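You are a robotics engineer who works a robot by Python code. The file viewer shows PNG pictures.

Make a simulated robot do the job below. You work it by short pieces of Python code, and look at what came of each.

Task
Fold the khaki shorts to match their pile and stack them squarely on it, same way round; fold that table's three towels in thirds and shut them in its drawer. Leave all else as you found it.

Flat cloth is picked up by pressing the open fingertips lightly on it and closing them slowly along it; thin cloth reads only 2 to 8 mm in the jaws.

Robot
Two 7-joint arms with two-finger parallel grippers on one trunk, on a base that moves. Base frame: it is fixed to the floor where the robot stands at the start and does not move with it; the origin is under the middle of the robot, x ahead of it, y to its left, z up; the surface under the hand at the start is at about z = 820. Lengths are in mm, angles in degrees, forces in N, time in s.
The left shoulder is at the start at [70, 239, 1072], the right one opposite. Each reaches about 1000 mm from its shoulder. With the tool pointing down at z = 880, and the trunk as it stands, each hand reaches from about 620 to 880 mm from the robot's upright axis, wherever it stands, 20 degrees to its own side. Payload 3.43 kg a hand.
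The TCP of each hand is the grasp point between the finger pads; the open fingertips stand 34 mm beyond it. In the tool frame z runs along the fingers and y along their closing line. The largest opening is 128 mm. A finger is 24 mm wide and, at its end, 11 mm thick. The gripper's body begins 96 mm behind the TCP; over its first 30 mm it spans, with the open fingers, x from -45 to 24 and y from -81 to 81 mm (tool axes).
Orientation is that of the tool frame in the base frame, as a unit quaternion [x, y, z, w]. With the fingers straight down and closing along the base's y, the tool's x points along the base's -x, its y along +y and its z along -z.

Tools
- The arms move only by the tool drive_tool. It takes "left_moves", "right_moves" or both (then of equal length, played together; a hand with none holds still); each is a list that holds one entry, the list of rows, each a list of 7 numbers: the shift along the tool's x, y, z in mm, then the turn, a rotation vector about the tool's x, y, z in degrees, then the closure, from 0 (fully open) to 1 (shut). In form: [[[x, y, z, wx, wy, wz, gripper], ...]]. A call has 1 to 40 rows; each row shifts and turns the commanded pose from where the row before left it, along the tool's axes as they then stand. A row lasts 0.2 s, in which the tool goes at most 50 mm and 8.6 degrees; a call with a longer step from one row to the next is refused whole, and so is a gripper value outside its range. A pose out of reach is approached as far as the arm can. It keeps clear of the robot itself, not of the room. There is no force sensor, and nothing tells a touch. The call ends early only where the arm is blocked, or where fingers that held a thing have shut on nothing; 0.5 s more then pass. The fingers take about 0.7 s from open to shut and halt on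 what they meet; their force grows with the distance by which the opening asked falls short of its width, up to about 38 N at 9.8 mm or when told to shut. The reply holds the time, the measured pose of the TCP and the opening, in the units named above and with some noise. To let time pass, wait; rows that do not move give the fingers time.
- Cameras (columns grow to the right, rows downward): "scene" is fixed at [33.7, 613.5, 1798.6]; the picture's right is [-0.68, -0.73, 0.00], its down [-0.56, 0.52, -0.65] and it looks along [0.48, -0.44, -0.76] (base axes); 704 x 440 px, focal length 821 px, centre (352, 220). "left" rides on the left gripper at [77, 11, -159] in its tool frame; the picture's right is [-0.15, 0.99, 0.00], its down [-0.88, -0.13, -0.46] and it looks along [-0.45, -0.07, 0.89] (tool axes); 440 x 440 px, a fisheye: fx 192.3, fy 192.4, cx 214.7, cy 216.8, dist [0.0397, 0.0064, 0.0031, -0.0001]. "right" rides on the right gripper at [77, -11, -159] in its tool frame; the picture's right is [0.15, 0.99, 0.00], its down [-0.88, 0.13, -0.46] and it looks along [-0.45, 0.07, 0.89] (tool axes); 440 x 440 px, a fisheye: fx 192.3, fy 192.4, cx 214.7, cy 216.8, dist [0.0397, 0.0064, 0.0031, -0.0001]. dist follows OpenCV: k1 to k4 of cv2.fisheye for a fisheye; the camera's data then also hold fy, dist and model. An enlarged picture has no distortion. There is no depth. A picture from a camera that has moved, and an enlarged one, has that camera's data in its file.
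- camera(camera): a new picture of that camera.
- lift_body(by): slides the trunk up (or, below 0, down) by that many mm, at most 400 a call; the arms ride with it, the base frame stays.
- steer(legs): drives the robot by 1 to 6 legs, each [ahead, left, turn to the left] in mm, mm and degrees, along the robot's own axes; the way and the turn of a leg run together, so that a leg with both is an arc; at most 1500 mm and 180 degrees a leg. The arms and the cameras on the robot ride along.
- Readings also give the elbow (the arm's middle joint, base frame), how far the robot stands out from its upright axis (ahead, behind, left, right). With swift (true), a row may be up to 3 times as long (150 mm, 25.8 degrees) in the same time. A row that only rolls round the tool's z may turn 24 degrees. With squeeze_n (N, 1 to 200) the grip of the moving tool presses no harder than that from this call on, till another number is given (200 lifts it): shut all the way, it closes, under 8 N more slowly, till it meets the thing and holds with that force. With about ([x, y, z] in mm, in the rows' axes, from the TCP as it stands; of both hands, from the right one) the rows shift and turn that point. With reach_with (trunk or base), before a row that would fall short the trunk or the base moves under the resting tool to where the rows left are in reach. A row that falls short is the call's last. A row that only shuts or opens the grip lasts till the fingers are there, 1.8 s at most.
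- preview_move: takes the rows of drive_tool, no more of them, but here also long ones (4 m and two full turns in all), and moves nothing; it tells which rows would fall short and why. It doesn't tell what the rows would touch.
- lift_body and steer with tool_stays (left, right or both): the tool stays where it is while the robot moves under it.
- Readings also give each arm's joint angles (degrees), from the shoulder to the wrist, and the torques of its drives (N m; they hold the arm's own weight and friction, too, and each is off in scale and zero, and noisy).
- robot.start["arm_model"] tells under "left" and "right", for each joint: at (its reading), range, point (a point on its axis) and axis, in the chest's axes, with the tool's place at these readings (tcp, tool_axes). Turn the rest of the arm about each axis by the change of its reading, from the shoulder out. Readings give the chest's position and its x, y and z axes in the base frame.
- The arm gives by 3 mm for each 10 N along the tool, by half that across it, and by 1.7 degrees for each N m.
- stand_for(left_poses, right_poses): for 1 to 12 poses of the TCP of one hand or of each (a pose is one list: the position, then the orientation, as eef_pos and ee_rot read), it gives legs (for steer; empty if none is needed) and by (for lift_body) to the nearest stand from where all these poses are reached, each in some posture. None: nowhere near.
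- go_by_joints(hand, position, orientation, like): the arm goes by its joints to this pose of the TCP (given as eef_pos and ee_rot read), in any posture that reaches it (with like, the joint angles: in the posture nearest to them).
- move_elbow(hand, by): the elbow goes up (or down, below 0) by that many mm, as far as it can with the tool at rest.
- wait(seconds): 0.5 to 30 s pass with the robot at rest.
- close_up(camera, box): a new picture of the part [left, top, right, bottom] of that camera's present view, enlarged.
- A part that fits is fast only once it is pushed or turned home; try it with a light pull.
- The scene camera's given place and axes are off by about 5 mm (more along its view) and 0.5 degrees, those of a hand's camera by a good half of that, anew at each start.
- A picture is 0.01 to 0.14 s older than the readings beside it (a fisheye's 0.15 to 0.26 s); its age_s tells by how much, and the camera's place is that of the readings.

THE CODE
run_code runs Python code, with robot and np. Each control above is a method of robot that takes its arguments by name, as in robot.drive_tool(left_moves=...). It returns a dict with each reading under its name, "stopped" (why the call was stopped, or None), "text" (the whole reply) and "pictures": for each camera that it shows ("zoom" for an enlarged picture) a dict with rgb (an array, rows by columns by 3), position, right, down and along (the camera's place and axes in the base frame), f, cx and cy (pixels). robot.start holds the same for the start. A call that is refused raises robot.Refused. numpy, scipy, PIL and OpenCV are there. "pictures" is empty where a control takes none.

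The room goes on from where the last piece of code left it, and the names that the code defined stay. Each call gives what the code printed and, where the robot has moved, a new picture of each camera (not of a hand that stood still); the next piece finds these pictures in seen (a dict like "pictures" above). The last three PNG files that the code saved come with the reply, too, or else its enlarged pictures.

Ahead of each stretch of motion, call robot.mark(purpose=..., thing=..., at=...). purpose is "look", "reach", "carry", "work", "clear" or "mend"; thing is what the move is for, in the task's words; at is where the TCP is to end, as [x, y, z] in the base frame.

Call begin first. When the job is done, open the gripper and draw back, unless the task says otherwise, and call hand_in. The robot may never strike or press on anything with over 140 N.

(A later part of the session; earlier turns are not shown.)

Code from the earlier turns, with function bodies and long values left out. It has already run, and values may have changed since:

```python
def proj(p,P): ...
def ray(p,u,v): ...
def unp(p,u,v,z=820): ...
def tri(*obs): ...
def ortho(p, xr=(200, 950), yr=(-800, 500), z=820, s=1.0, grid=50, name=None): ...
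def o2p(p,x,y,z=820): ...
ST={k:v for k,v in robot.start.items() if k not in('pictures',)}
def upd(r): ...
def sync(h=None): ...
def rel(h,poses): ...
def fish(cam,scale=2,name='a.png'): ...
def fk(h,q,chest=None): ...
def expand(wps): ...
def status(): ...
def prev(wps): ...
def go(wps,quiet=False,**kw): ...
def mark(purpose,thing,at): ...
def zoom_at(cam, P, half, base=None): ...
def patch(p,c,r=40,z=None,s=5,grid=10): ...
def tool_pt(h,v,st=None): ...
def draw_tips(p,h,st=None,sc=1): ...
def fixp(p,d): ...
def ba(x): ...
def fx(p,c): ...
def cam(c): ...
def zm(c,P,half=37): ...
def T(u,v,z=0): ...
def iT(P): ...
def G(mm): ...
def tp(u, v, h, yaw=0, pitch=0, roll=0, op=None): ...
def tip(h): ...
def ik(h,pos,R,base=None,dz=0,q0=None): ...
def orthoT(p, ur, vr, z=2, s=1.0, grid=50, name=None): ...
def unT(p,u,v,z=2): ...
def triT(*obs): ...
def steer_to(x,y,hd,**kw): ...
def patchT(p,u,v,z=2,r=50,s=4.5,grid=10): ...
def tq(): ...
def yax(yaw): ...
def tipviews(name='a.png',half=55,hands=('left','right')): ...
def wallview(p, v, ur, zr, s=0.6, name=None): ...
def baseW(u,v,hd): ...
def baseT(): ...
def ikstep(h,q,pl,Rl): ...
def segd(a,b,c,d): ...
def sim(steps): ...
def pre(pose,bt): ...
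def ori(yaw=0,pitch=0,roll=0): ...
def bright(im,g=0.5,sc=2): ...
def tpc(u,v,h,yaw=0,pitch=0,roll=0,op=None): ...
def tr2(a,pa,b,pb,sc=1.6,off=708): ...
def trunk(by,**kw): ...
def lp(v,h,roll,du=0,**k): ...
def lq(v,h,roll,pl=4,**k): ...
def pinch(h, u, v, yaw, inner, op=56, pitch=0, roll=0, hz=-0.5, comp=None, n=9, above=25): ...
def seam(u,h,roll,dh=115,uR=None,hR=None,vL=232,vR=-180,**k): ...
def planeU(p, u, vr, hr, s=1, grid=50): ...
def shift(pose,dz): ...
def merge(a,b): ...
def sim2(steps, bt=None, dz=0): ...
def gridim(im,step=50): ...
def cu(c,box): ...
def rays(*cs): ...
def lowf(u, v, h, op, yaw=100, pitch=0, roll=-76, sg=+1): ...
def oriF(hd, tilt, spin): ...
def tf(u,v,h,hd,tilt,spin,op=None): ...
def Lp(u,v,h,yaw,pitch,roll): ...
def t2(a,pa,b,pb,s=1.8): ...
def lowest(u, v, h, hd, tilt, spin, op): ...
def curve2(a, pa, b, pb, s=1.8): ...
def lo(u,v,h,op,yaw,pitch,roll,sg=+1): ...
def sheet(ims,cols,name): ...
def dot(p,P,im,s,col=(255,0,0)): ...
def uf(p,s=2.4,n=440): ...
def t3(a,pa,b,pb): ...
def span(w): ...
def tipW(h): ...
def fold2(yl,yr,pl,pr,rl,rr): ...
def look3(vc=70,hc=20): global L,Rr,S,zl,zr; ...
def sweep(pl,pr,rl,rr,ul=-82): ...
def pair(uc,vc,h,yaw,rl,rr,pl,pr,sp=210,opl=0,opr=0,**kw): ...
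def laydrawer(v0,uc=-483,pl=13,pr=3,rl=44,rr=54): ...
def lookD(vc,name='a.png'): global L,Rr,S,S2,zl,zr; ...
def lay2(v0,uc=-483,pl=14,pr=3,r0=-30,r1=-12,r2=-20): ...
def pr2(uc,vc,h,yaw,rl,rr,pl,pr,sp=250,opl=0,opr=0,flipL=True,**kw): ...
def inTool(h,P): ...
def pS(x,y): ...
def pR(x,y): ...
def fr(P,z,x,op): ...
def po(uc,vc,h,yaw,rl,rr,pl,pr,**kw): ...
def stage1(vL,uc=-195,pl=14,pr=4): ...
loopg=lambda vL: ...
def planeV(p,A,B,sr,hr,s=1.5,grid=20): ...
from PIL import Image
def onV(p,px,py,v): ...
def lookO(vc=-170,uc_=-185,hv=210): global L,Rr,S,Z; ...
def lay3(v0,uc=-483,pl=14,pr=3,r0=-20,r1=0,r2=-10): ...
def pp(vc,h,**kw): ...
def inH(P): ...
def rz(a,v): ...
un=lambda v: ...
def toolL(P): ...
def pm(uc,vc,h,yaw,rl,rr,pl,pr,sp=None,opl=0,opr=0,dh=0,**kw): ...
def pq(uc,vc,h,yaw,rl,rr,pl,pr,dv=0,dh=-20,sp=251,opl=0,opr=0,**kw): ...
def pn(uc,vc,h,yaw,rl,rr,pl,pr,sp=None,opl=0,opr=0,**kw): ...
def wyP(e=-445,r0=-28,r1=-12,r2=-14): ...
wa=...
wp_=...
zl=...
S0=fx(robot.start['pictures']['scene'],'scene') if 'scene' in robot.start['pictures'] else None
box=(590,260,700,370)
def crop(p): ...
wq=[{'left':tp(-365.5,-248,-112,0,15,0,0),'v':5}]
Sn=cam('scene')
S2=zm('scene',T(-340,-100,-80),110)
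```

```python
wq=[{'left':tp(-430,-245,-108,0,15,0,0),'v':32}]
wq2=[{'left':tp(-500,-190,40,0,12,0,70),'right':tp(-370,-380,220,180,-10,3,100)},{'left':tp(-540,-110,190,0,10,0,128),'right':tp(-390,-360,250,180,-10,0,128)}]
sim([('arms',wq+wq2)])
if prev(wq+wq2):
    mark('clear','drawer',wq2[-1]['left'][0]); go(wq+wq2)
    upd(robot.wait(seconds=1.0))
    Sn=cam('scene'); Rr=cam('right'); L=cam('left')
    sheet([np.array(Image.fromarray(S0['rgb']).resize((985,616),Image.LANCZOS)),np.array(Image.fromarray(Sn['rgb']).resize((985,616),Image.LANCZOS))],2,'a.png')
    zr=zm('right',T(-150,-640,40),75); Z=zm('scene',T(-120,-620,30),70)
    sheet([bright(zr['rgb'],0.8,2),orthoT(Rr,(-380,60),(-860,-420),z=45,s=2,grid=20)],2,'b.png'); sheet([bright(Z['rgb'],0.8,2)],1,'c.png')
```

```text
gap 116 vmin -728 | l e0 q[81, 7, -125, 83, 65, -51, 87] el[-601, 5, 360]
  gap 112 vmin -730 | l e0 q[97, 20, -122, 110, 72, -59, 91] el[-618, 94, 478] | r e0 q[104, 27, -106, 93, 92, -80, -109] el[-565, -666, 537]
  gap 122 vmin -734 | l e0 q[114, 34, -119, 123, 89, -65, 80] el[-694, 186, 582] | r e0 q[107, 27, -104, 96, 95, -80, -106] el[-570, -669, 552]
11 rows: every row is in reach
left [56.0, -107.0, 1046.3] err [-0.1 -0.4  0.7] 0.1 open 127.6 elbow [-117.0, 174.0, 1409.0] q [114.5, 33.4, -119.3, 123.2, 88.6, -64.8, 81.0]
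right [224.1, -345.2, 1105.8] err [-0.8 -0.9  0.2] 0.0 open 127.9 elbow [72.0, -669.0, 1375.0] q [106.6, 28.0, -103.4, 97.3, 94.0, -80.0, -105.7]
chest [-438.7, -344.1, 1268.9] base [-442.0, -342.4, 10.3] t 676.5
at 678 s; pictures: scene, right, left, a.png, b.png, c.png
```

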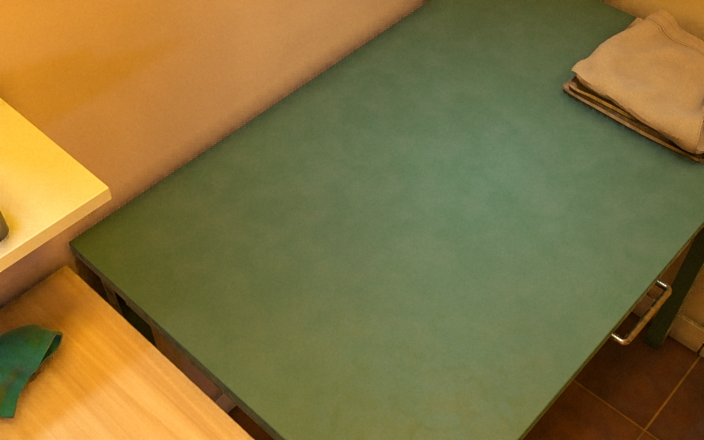

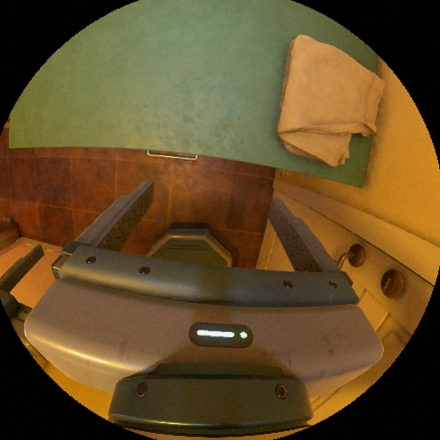

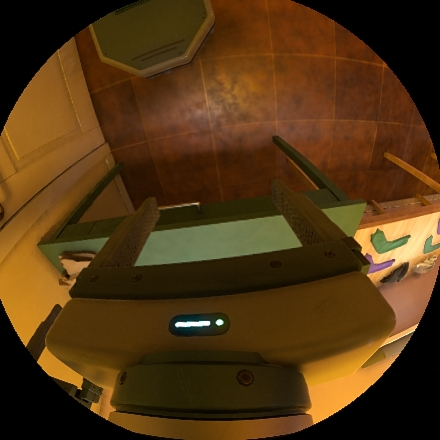

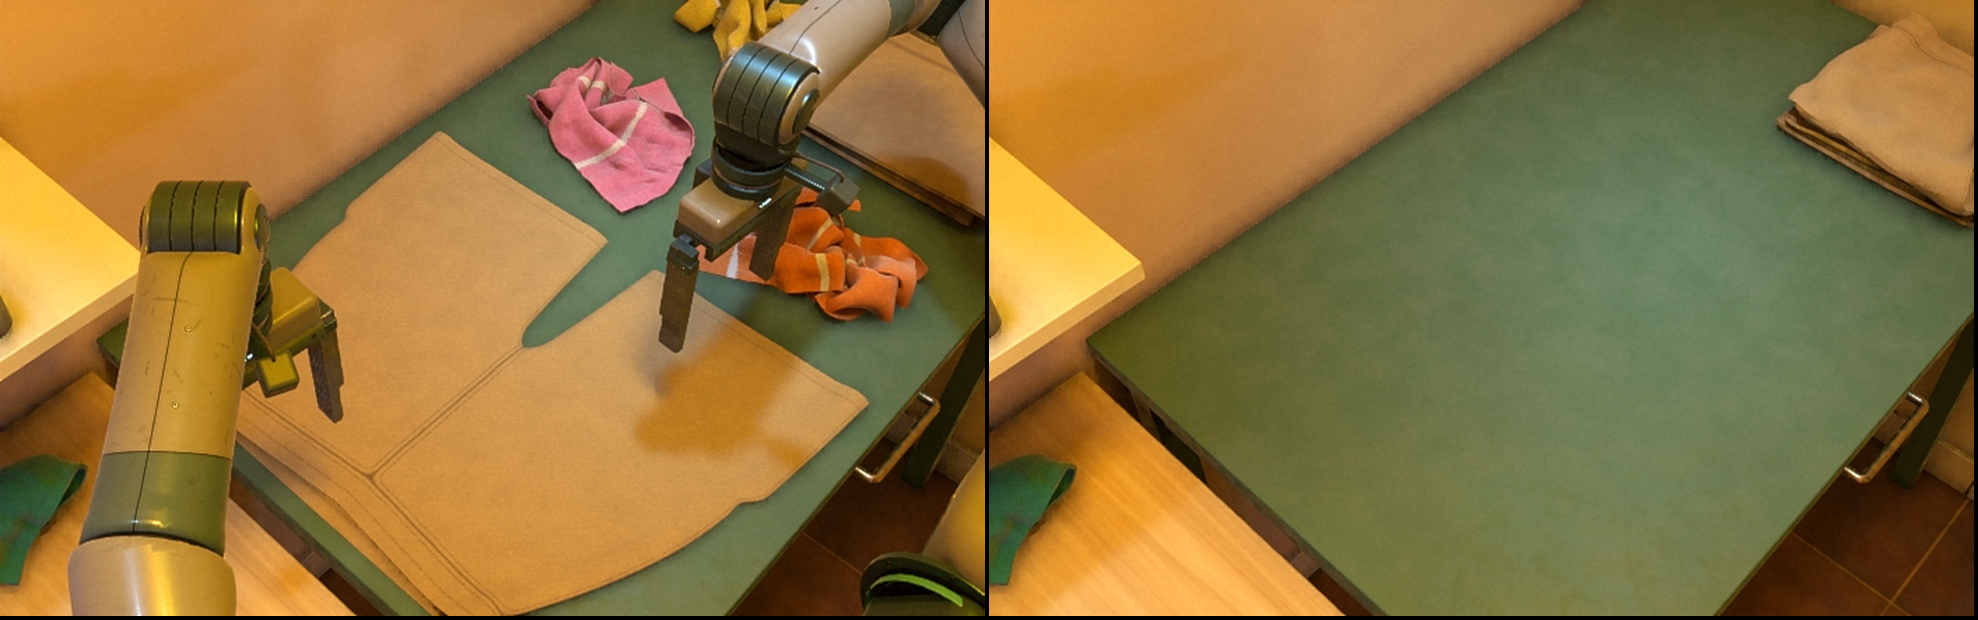

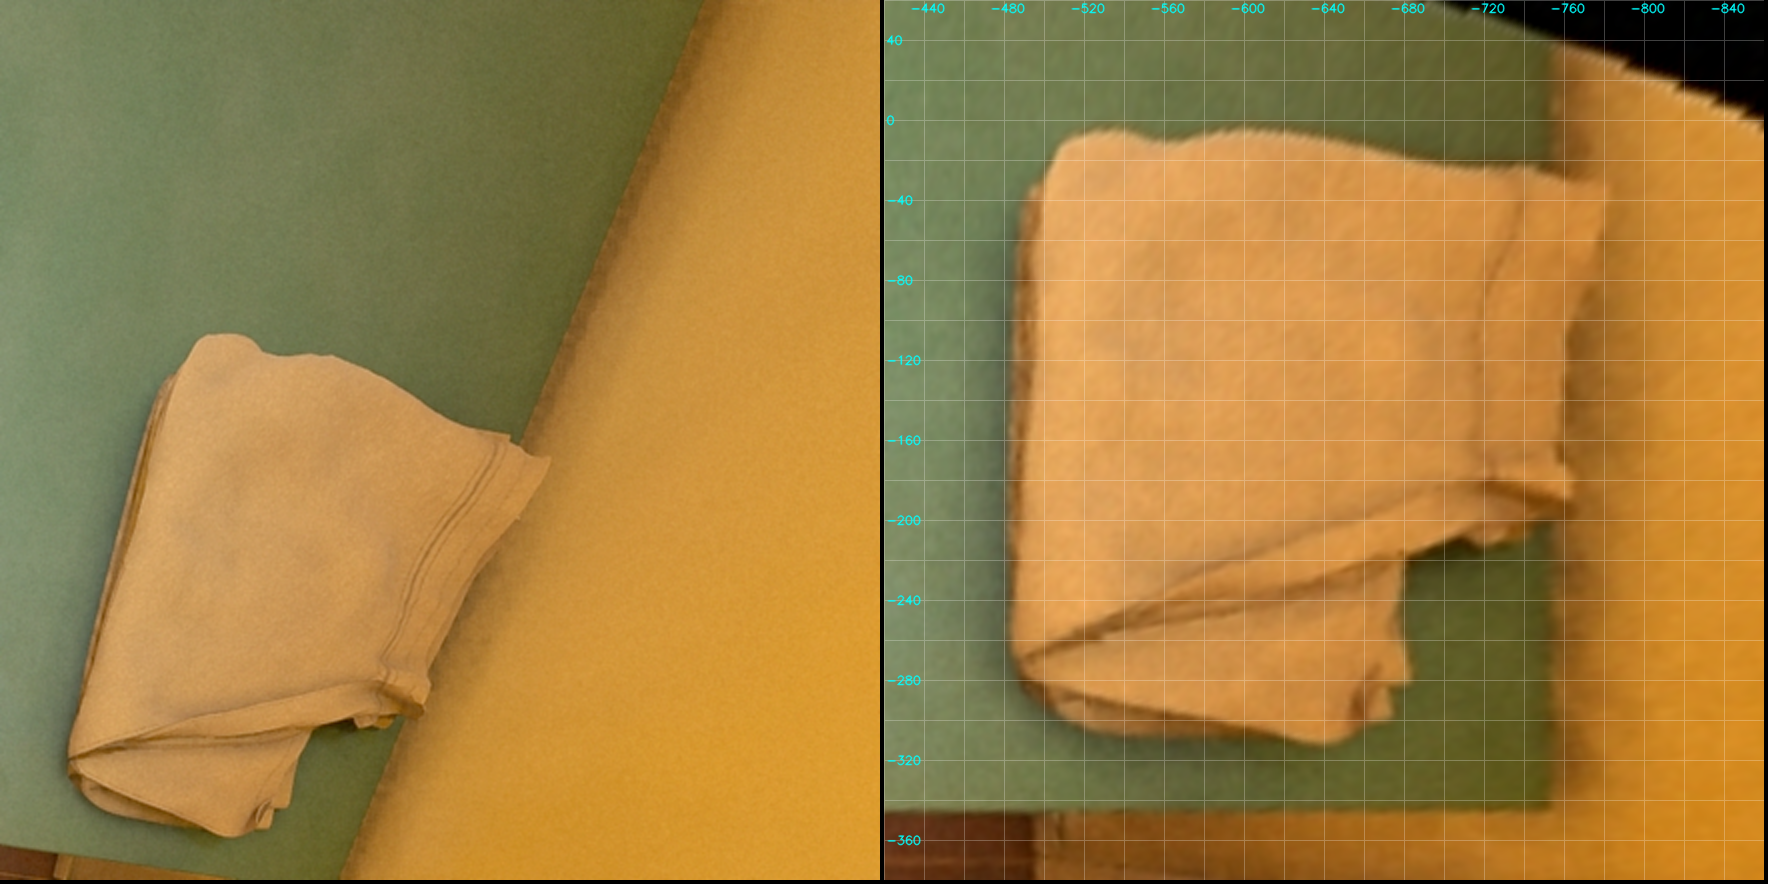

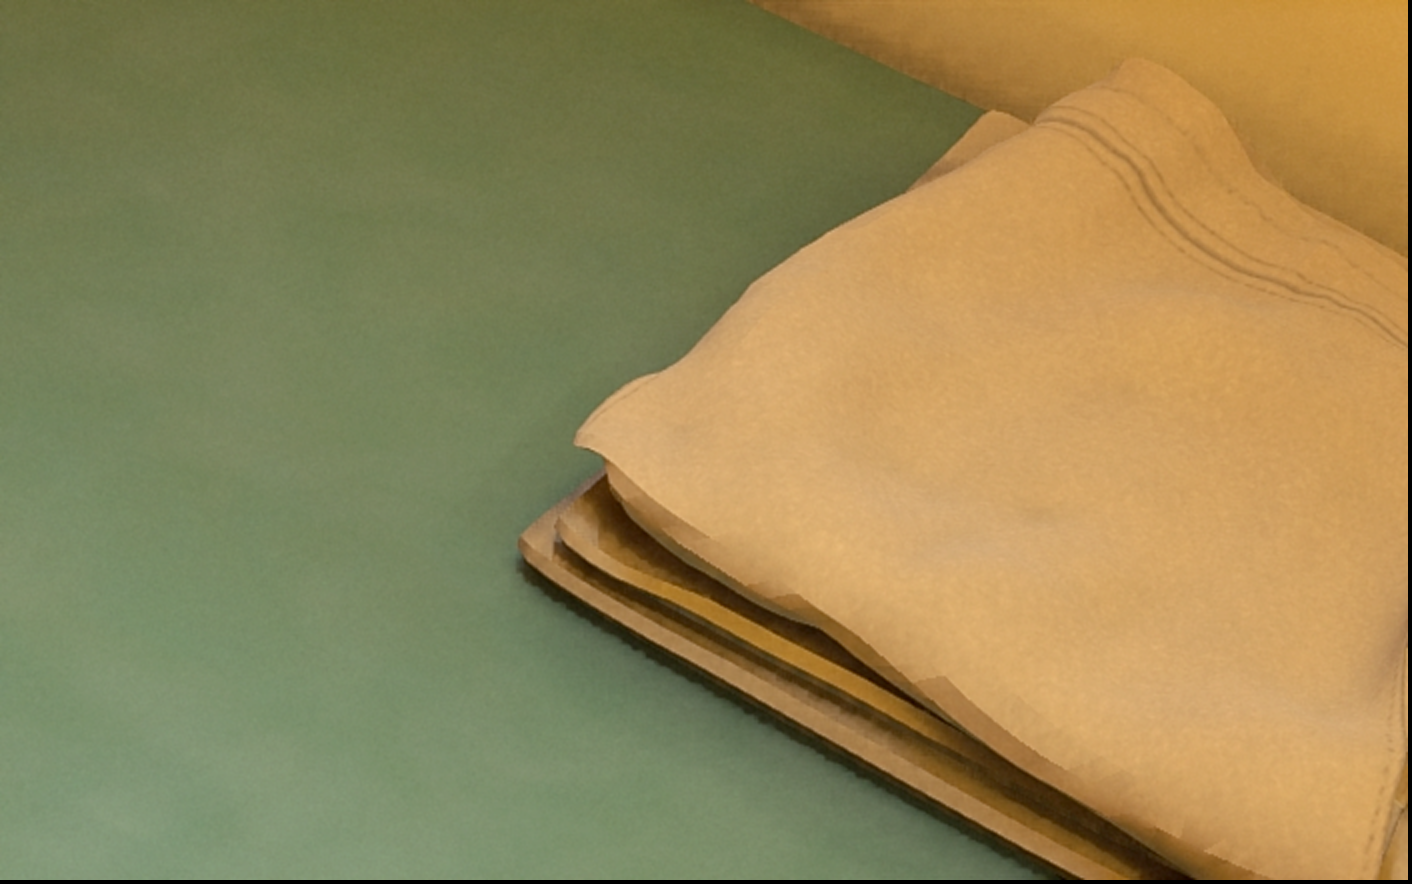

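Request:
hand_in()

```text
Handed in.
```

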